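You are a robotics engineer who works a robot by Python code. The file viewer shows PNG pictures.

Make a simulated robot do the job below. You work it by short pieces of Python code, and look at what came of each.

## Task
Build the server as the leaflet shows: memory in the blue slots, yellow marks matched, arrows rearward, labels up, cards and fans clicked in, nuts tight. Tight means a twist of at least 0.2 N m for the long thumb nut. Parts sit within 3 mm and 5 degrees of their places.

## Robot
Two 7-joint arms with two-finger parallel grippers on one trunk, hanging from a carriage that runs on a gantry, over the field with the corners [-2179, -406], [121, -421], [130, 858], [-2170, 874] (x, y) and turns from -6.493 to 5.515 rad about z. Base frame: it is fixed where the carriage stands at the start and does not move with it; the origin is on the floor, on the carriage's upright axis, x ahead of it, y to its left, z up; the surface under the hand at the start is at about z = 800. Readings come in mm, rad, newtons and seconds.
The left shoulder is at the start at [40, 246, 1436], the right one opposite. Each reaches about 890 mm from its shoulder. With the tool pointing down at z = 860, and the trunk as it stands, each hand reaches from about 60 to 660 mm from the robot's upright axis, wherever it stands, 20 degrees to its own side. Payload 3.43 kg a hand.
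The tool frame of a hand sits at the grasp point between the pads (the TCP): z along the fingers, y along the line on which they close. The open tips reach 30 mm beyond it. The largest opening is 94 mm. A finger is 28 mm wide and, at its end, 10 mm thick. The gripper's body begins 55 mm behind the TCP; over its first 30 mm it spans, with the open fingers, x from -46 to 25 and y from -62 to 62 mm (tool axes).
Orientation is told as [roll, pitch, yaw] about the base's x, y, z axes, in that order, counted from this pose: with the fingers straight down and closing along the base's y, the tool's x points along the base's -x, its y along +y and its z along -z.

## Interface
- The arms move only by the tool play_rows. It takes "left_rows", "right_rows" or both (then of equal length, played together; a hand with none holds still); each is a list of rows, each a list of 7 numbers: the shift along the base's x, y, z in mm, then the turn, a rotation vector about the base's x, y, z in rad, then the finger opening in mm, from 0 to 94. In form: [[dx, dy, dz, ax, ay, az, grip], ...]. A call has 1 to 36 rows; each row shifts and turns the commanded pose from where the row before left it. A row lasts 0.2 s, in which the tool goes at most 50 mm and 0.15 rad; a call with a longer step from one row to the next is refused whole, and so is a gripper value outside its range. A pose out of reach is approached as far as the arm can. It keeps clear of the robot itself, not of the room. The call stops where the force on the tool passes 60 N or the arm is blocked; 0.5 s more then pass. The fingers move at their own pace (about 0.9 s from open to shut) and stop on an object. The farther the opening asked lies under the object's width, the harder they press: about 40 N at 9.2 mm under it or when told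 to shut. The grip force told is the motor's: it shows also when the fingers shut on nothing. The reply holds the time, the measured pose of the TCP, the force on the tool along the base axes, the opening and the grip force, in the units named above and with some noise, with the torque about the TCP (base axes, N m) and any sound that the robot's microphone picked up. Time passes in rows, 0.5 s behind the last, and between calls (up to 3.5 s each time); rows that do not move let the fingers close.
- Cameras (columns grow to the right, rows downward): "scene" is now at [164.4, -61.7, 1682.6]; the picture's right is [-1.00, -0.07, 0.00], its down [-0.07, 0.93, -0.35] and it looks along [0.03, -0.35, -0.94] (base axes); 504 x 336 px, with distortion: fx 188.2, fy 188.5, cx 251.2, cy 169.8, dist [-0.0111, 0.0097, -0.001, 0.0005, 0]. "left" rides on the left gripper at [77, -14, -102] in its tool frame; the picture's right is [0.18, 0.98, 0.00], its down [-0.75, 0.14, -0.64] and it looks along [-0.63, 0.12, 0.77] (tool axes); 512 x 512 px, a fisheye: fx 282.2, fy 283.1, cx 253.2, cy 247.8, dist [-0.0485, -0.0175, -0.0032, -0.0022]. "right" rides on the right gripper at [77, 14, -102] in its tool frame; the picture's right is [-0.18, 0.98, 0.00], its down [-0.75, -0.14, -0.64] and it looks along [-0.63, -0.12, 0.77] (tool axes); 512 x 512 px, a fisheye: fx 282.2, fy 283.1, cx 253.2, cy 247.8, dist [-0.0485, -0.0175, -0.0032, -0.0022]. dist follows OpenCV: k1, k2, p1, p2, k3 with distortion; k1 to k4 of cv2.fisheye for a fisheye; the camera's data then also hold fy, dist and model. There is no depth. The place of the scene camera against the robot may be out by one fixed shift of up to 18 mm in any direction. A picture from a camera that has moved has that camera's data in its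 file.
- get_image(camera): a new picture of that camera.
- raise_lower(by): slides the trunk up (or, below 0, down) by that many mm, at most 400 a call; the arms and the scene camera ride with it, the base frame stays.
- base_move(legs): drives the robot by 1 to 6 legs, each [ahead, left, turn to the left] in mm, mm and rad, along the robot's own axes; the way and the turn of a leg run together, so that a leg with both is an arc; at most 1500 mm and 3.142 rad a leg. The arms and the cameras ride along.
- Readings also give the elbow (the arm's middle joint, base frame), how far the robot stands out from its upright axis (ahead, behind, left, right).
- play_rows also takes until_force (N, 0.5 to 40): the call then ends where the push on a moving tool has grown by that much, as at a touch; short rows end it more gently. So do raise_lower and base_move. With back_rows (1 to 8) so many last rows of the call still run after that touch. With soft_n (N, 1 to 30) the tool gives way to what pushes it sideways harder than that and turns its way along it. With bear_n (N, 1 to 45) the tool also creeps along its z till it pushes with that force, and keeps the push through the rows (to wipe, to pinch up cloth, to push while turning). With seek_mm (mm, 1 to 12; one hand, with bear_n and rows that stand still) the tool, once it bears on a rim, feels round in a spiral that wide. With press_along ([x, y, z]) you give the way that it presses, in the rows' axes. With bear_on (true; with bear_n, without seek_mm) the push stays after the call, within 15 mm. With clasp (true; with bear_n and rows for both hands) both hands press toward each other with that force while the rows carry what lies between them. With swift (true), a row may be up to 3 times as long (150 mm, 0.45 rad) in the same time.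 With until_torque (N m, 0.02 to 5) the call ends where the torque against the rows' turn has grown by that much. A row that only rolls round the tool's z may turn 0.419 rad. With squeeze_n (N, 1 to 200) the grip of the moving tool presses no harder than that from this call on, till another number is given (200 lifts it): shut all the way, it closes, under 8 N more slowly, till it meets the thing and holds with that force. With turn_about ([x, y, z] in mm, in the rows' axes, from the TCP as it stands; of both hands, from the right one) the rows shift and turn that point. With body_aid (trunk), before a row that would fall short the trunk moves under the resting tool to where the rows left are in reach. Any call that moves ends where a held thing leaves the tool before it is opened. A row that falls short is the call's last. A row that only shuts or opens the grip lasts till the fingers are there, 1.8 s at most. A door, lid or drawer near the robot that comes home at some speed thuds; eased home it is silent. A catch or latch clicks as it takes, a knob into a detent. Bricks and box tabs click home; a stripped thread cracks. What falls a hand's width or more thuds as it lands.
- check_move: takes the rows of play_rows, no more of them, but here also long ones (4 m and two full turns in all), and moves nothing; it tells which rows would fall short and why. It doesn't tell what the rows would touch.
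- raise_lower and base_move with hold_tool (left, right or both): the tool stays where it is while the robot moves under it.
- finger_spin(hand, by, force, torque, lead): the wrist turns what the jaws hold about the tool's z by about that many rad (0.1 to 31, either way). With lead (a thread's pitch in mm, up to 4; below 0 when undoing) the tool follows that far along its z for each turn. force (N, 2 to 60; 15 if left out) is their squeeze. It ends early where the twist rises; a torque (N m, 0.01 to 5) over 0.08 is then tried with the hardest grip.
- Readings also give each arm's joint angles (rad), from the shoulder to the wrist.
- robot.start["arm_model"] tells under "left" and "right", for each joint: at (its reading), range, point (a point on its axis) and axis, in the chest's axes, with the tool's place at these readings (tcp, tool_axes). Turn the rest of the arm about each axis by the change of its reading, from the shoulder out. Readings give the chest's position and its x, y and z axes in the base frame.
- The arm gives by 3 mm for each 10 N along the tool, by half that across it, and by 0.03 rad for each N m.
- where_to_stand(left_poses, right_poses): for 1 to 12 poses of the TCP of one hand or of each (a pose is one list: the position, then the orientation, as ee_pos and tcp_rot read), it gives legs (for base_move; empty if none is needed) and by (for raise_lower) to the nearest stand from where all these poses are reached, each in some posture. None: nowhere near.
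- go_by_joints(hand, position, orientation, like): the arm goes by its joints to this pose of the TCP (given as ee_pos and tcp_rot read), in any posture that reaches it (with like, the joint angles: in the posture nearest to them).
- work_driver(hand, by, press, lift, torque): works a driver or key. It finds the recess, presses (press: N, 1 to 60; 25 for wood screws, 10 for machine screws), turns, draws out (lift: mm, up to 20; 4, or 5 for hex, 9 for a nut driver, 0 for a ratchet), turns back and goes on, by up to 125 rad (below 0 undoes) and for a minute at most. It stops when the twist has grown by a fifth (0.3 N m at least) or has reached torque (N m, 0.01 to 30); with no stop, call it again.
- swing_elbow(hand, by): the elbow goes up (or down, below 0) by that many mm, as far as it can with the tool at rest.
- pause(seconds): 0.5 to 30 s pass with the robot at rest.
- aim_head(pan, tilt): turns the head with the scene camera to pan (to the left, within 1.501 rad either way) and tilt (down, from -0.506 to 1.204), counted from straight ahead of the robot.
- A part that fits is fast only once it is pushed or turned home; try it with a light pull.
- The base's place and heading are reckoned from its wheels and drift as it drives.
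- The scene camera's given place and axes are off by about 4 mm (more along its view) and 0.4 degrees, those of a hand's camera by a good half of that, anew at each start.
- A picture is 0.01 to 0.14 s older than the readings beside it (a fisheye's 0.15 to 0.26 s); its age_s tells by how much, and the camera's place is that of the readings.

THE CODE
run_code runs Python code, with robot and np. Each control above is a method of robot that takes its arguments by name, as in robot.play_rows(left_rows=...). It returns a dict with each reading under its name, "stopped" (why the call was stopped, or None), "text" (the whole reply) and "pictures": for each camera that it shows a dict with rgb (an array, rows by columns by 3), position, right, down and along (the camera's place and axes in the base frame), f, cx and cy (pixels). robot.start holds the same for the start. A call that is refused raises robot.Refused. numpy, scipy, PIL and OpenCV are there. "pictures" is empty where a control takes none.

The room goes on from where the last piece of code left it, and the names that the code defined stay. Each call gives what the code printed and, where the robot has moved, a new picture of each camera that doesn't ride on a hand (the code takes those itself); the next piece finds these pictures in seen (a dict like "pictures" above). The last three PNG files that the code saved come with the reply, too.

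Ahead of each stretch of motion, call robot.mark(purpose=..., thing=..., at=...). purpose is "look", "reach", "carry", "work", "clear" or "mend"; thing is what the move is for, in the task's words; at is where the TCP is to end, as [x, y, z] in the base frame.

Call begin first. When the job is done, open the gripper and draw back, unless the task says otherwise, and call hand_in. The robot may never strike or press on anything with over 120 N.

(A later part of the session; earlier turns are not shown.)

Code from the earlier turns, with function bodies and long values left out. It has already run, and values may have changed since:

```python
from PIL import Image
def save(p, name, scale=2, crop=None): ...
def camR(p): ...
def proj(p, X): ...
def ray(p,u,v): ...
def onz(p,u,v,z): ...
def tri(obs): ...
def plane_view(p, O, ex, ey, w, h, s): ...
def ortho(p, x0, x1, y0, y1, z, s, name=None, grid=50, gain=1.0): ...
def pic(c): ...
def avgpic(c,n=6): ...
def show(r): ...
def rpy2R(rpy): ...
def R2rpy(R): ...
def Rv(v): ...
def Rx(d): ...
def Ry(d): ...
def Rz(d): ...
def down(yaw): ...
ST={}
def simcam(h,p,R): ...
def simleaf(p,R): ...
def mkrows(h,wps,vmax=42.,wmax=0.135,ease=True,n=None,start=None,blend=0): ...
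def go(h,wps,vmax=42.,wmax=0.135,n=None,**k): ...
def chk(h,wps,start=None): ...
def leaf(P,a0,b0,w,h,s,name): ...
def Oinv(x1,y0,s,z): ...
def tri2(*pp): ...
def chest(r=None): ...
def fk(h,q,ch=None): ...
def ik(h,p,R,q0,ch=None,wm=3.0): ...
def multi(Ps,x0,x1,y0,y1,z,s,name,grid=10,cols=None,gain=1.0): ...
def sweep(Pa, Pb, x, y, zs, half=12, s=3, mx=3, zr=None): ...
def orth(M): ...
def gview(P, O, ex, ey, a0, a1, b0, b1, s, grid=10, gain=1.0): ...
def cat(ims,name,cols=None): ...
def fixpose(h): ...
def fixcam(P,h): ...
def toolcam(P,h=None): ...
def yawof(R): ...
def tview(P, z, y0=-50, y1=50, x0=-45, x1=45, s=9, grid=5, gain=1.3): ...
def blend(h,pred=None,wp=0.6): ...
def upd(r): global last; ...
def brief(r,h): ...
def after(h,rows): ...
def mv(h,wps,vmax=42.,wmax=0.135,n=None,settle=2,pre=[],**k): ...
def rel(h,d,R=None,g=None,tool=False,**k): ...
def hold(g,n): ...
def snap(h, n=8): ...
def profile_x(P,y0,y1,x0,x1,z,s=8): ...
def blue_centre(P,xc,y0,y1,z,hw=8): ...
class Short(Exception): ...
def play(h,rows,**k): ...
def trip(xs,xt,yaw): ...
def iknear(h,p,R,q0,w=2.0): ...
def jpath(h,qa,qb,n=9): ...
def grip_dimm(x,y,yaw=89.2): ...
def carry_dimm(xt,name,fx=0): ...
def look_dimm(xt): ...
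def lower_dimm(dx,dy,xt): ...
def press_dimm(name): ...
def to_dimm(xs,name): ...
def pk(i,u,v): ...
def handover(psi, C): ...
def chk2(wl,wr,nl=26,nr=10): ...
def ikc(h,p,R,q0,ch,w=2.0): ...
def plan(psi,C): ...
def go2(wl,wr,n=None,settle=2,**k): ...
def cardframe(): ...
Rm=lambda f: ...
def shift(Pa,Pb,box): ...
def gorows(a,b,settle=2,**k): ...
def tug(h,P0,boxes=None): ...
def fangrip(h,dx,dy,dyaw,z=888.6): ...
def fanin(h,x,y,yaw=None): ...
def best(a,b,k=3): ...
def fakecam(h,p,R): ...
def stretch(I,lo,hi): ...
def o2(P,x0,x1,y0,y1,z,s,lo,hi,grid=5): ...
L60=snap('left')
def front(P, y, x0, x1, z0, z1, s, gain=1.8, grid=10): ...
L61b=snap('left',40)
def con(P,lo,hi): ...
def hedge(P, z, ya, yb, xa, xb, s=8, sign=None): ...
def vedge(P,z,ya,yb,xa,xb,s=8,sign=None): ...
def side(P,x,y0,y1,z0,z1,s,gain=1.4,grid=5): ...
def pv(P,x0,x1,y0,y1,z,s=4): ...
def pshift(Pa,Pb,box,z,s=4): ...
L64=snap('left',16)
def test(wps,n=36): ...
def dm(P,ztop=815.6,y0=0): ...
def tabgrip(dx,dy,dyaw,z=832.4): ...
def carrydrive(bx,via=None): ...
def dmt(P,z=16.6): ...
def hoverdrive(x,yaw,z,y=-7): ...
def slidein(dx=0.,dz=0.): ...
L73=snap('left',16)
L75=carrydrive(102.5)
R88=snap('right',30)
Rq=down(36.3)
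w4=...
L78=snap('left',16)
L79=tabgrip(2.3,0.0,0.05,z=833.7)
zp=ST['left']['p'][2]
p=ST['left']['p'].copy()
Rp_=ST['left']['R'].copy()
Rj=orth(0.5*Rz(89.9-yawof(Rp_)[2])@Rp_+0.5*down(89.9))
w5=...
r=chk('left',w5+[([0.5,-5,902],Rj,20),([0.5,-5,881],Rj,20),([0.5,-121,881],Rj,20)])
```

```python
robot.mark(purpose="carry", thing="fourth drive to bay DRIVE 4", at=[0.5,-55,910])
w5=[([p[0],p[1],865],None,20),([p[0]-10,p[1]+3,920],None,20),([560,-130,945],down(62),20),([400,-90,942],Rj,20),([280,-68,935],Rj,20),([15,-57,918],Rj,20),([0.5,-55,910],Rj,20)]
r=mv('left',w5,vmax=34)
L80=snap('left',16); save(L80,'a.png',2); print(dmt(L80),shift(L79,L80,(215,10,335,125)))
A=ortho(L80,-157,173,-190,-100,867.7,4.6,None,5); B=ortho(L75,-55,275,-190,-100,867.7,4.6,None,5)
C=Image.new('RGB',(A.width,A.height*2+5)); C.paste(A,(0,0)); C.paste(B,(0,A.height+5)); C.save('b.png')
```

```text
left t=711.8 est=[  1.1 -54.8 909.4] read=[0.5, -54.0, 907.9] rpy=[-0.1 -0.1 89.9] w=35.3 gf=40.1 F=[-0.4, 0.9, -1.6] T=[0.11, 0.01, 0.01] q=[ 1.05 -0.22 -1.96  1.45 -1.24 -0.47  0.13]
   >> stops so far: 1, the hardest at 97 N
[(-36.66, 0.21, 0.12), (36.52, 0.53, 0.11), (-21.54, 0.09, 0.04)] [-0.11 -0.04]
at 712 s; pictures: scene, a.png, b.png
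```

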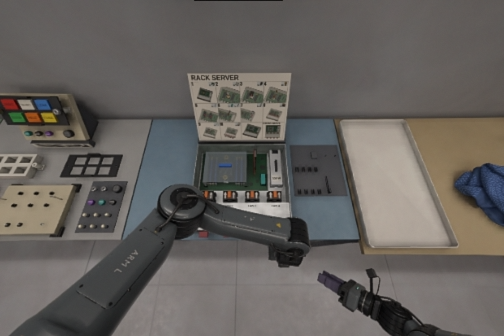

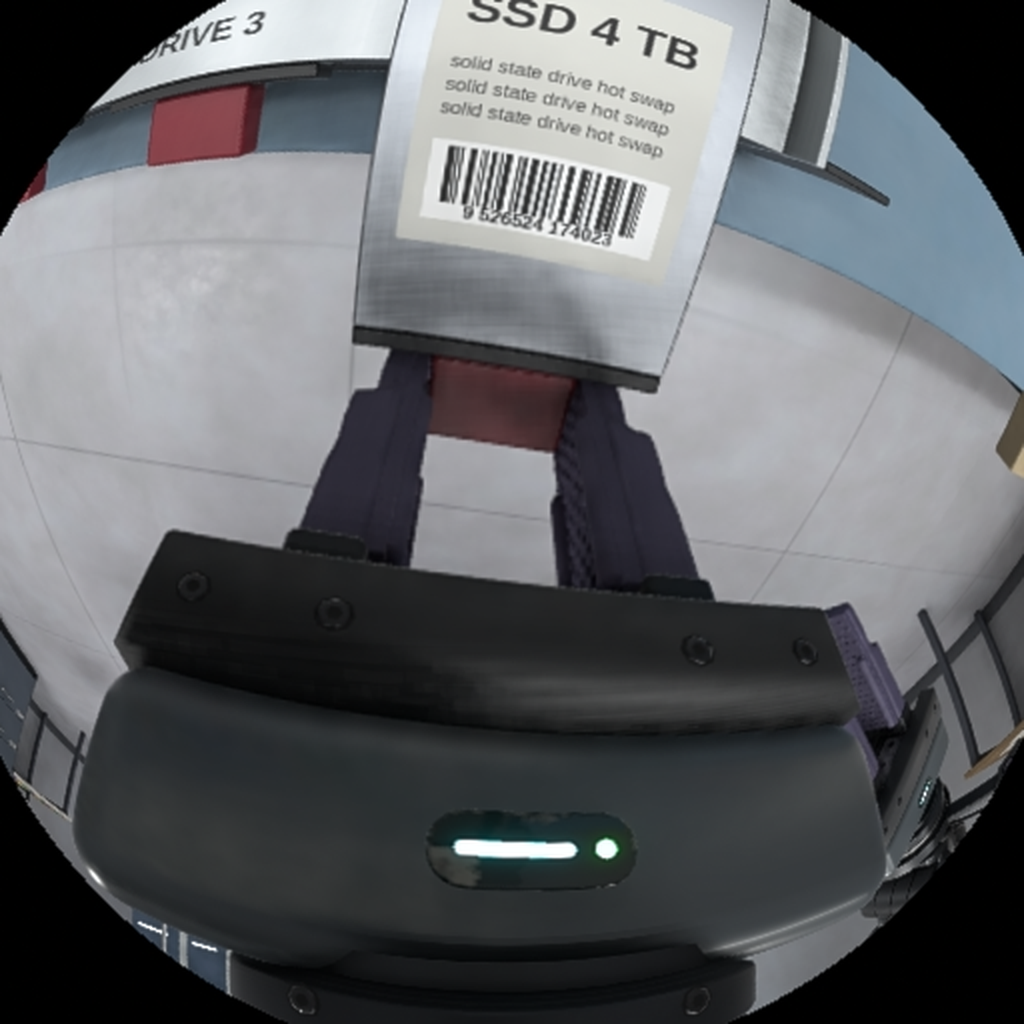

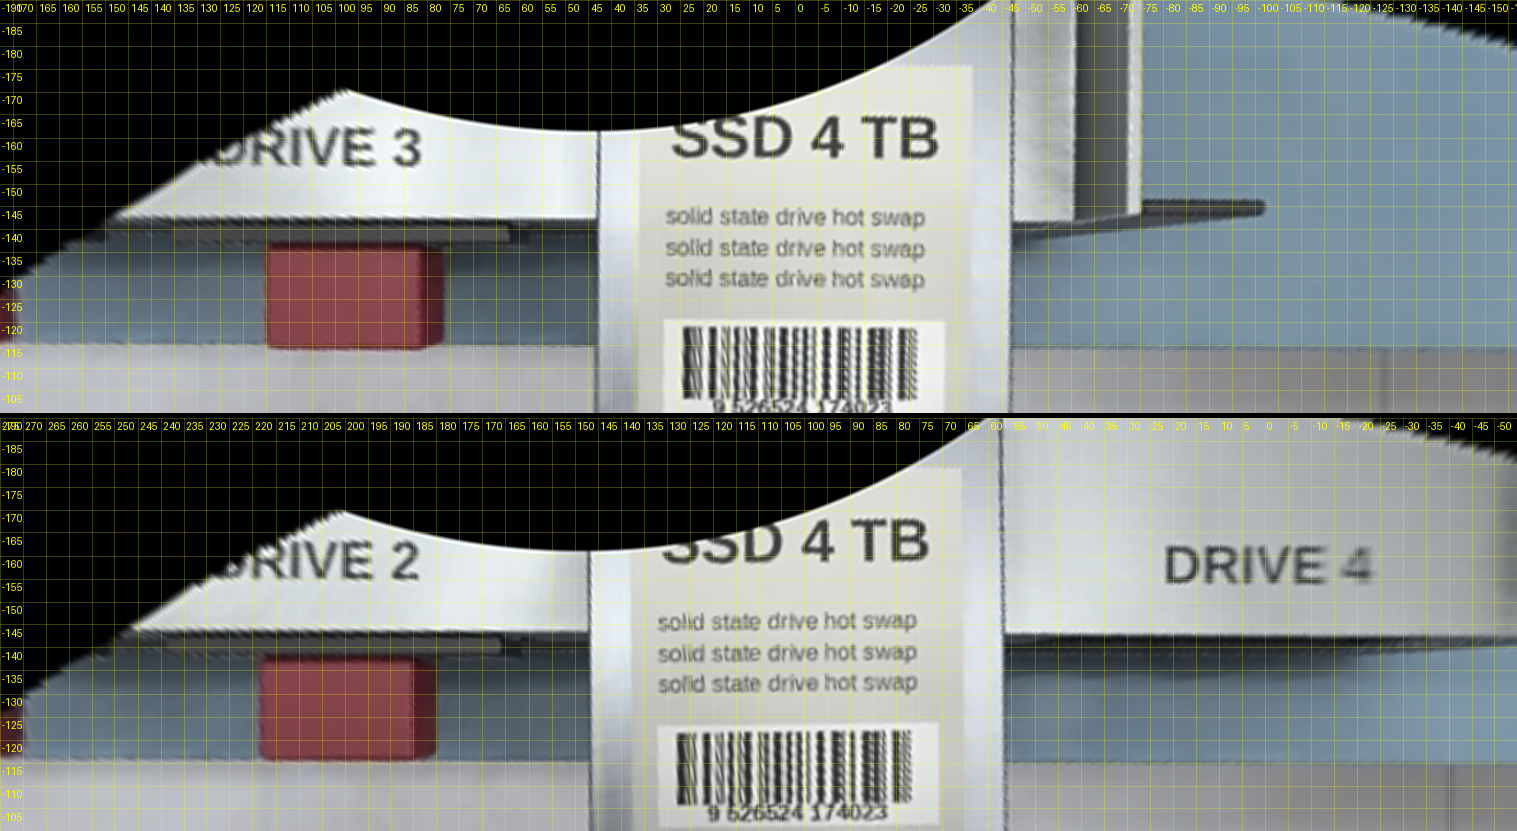

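```python
robot.mark(purpose="carry", thing="fourth drive to bay DRIVE 4", at=[1.2,-6,881.7])
r=hoverdrive(1.2,90.0,881.7,y=-6)
L81=snap('left',16); R89=snap('right',30)
A=side(R89,-37,-175,15,830,890,7,1.6); B=side(R88,65.2,-175,15,830,890,7,1.6)
C=Image.new('RGB',(A.width,A.height*2+5)); C.paste(A,(0,0)); C.paste(B,(0,A.height+5)); C.save('b.png')
A=side(con(R89,10,110),-37,-165,-115,830,875,14,1.0); B=side(con(R88,10,110),65.2,-165,-115,830,875,14,1.0)
cat([A,B],'c.png')
```

```text
every row is in reach
left t=713.3 est=[  0.8  -5.3 882.1] read=[-1.3, -3.7, 882.9] rpy=[-0.1 -0.1 90. ] w=35.3 gf=39.8 F=[-0.5, 0.0, -1.9] T=[0.09, -0.02, 0.0] q=[ 0.96 -0.26 -2.04  1.44 -1.21 -0.54  0.18]
   >> stops so far: 1, the hardest at 97 N
at 713 s; pictures: scene, b.png, c.png
```

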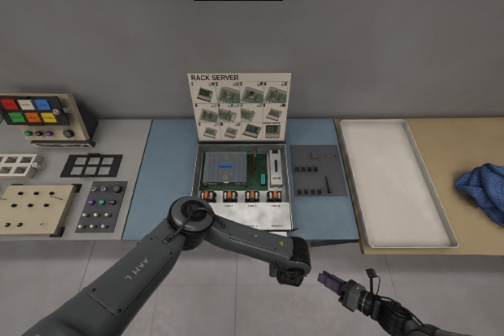

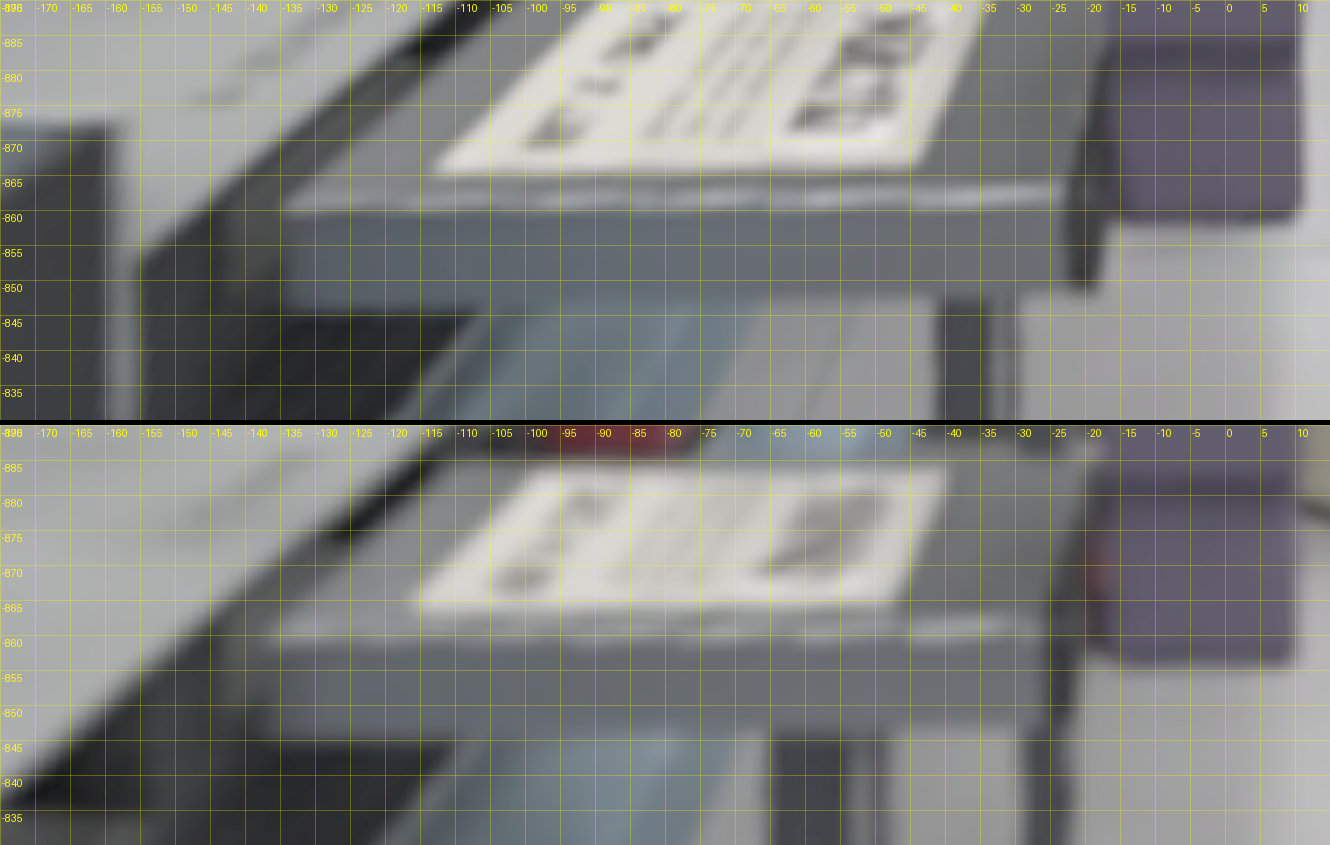

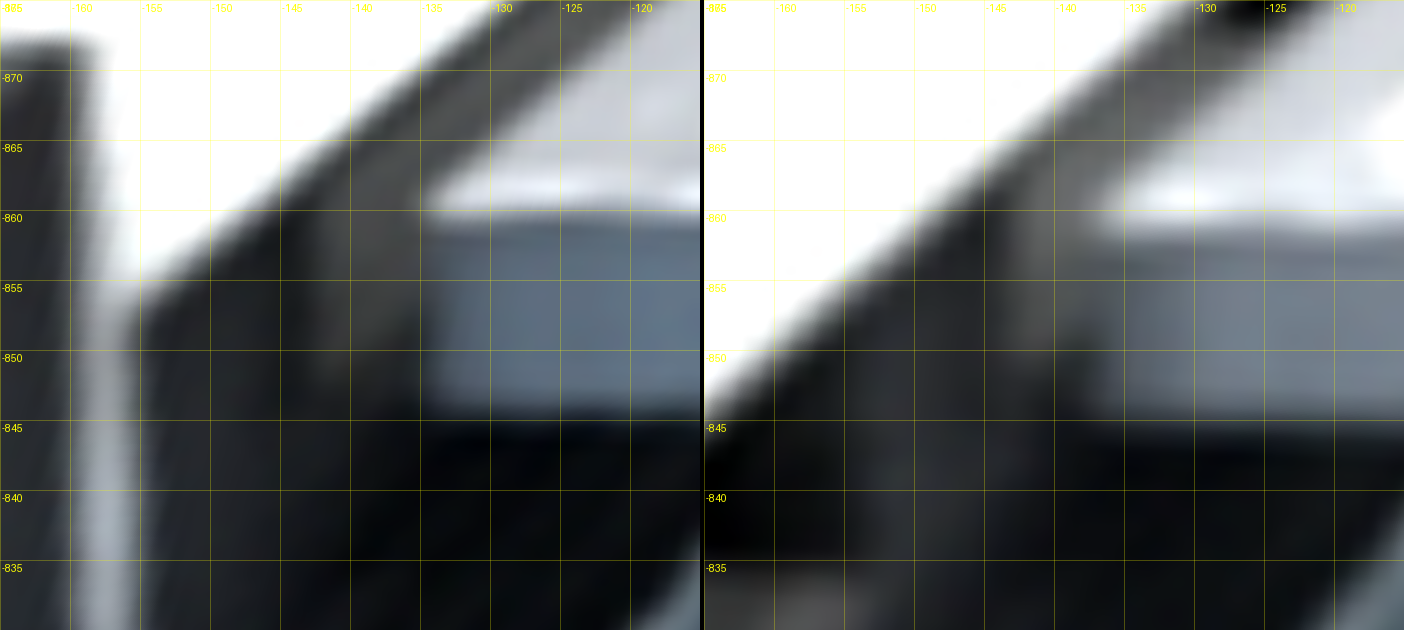

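```python
robot.mark(purpose="work", thing="slide the fourth drive into bay DRIVE 4", at=[0.6,-121,881.8])
rows=[[0.25,-2.5,-0.1,0,0,0,20]]*2+[[0,-2.5,0,0,0,0,20]]*6+[[-0.025,-5,0,0,0,0,20]]*18+[[0,-2,0,0,0,0,20]]*10
r=play('left',rows,until_force=8)
L82=snap('left',16); save(L82,'a.png',2)
multi([L82],-100,230,-190,-100,867.7,4.6,'b.png',grid=5,gain=1.0)
```

```text
left t=720.6 est=[   1.  -122.1  881.9] read=[0.2, -121.9, 882.1] rpy=[-0.2 -0.2 90. ] w=35.3 gf=40.0 F=[0.0, 2.7, -2.7] T=[0.25, -0.04, -0.01] q=[ 1.06 -0.22 -1.98  1.22 -1.14 -0.37 -0.1 ]
   >> stops so far: 1, the hardest at 97 N | stopped in row 34 (left hand): the force on the tool changed by as much as was asked; the commanded pose now lies on the row's line, as far along as the tool got
at 721 s; pictures: scene, a.png, b.png
```

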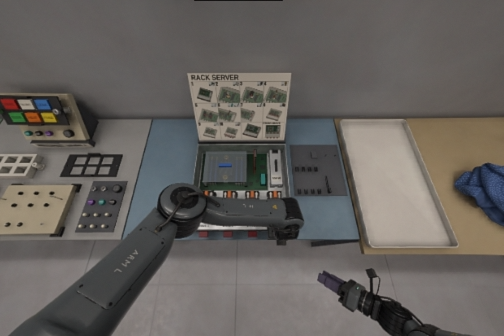

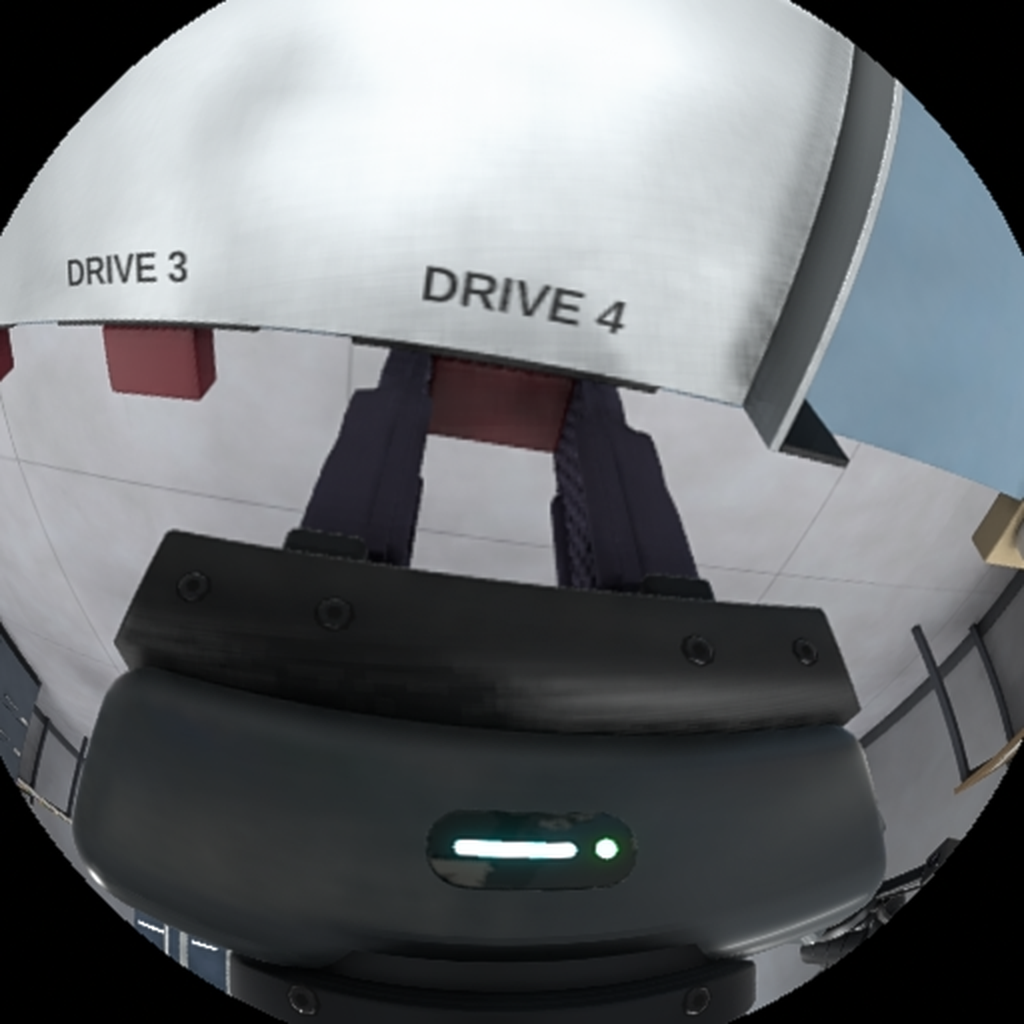

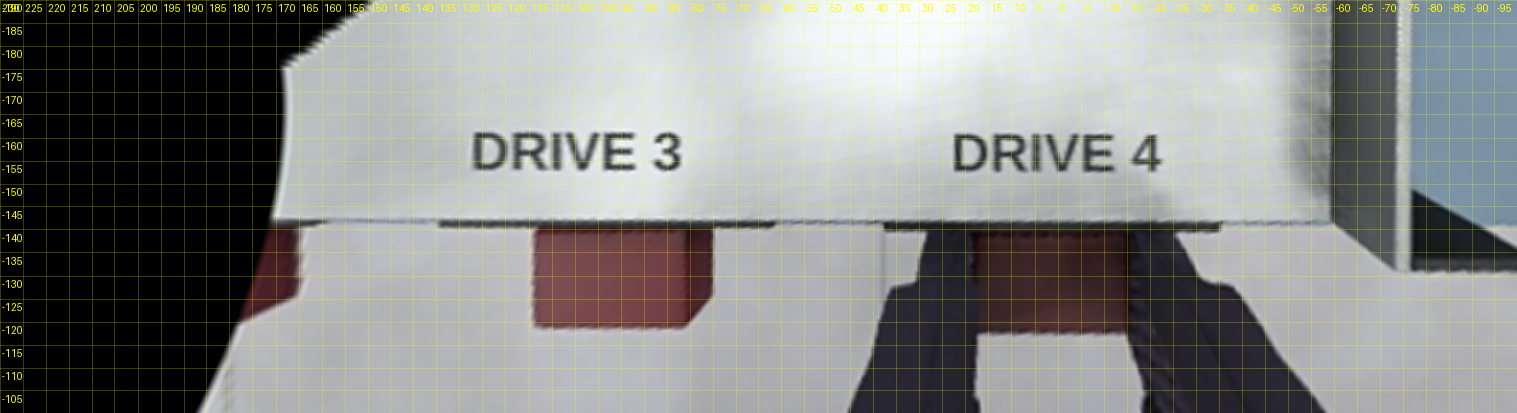

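```python
robot.mark(purpose="clear", thing="fourth drive", at=[400,-70,1050])
r=play('left',hold(46,1))
w=[(ST['left']['p']+[0,3,8],None,46),([4,-115,925],None,46),([60,-105,975],None,60),([400,-70,1050],down(90),60)]
r=chk('left',w); assert 'every row' in r['text']
r=mv('left',w,vmax=38)
L83=snap('left',16); R90=snap('right',30); S9=avgpic('scene',40)
ortho(S9,-130,430,-580,-80,850,2.4,'a.png',0,1.5)
multi([L83],-40,400,-230,-90,867.7,3.4,'b.png',grid=10)
save(R90,'c.png',2)
```

```text
left t=721.3 est=[   1.4 -122.1  881.9] read=[0.6, -122.4, 882.4] rpy=[-0.2 -0.2 90. ] w=46.4 gf=0.0 F=[0.4, 2.5, -0.5] T=[0.07, 0.0, -0.06] q=[ 1.06 -0.22 -1.98  1.23 -1.14 -0.37 -0.1 ]
   >> stops so far: 1, the hardest at 97 N
every row is in reach
left t=724.6 est=[ 399.9  -70.  1049.4] read=[398.1, -69.6, 1048.7] rpy=[ 0.  0. 90.] w=60.4 gf=0.1 F=[-0.3, -0.4, 1.2] T=[0.01, -0.03, 0.02] q=[ 1.54  1.17 -2.11  2.45 -1.2  -0.43 -0.36]
   >> stops so far: 1, the hardest at 97 N
at 725 s; pictures: scene, a.png, b.png, c.png
```

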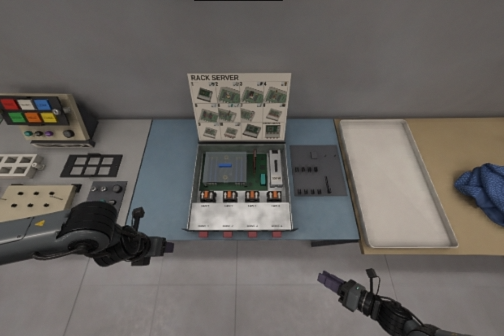

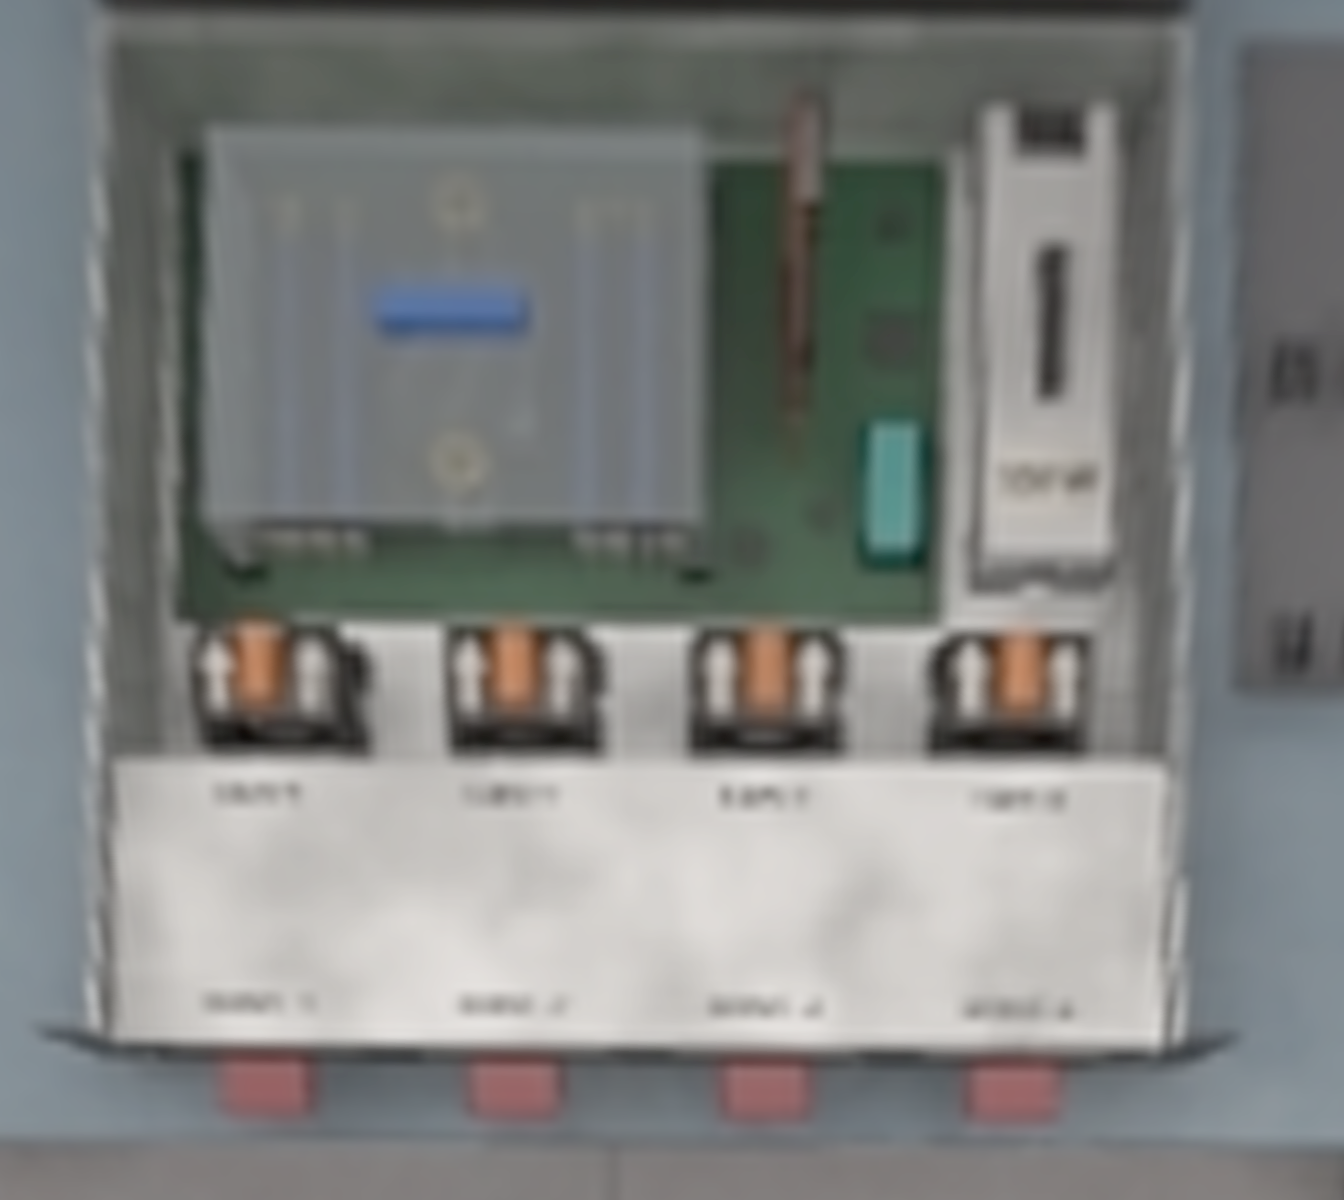

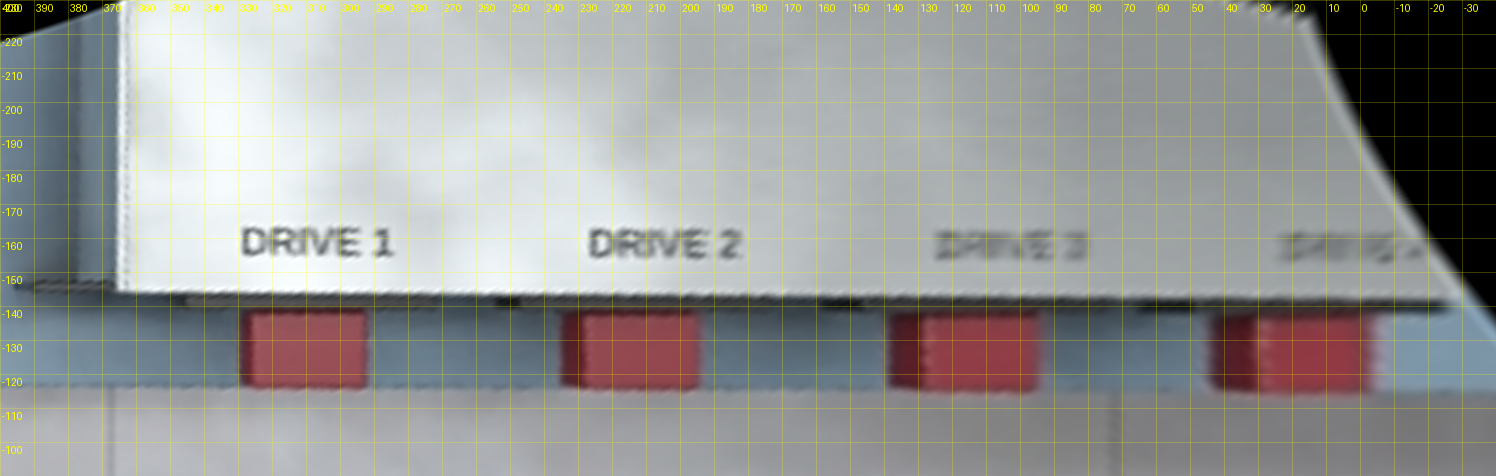

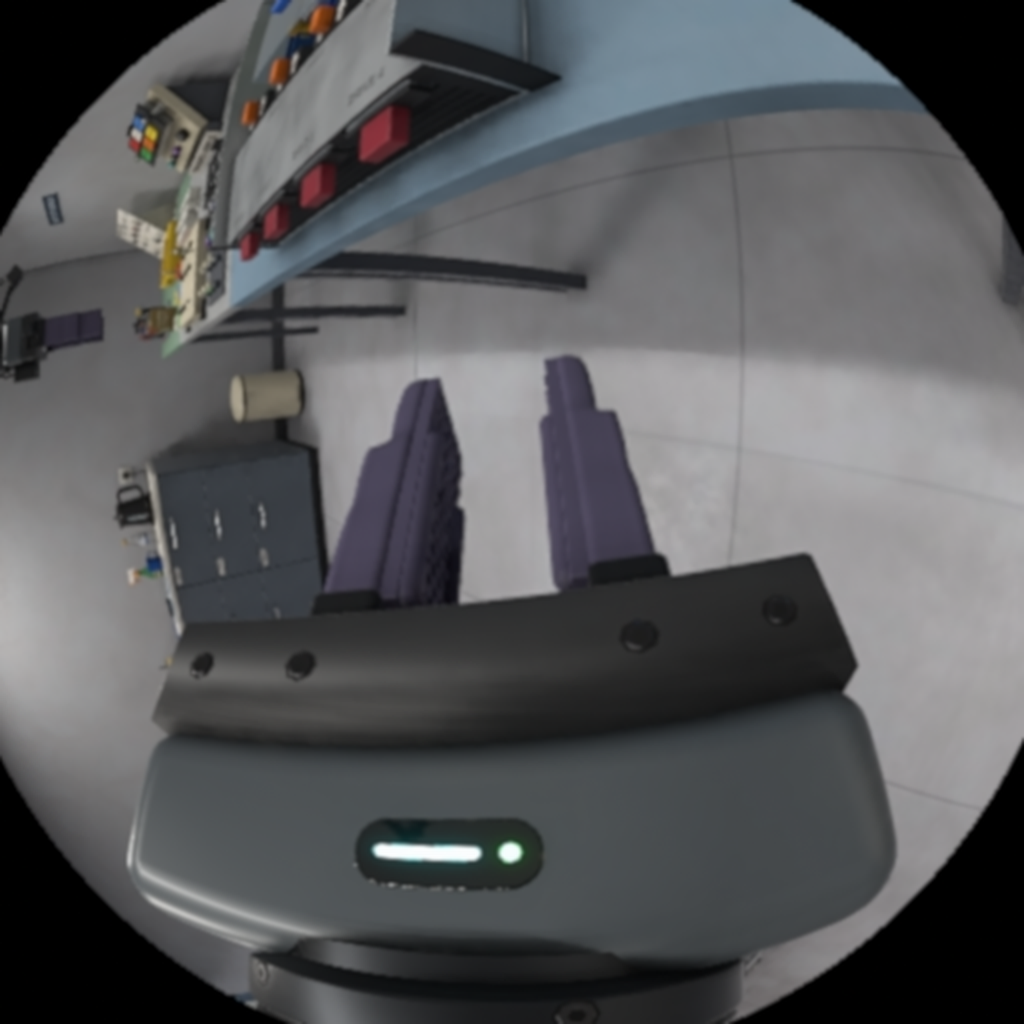

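Request:
hand_in()

```text
Handed in.
```

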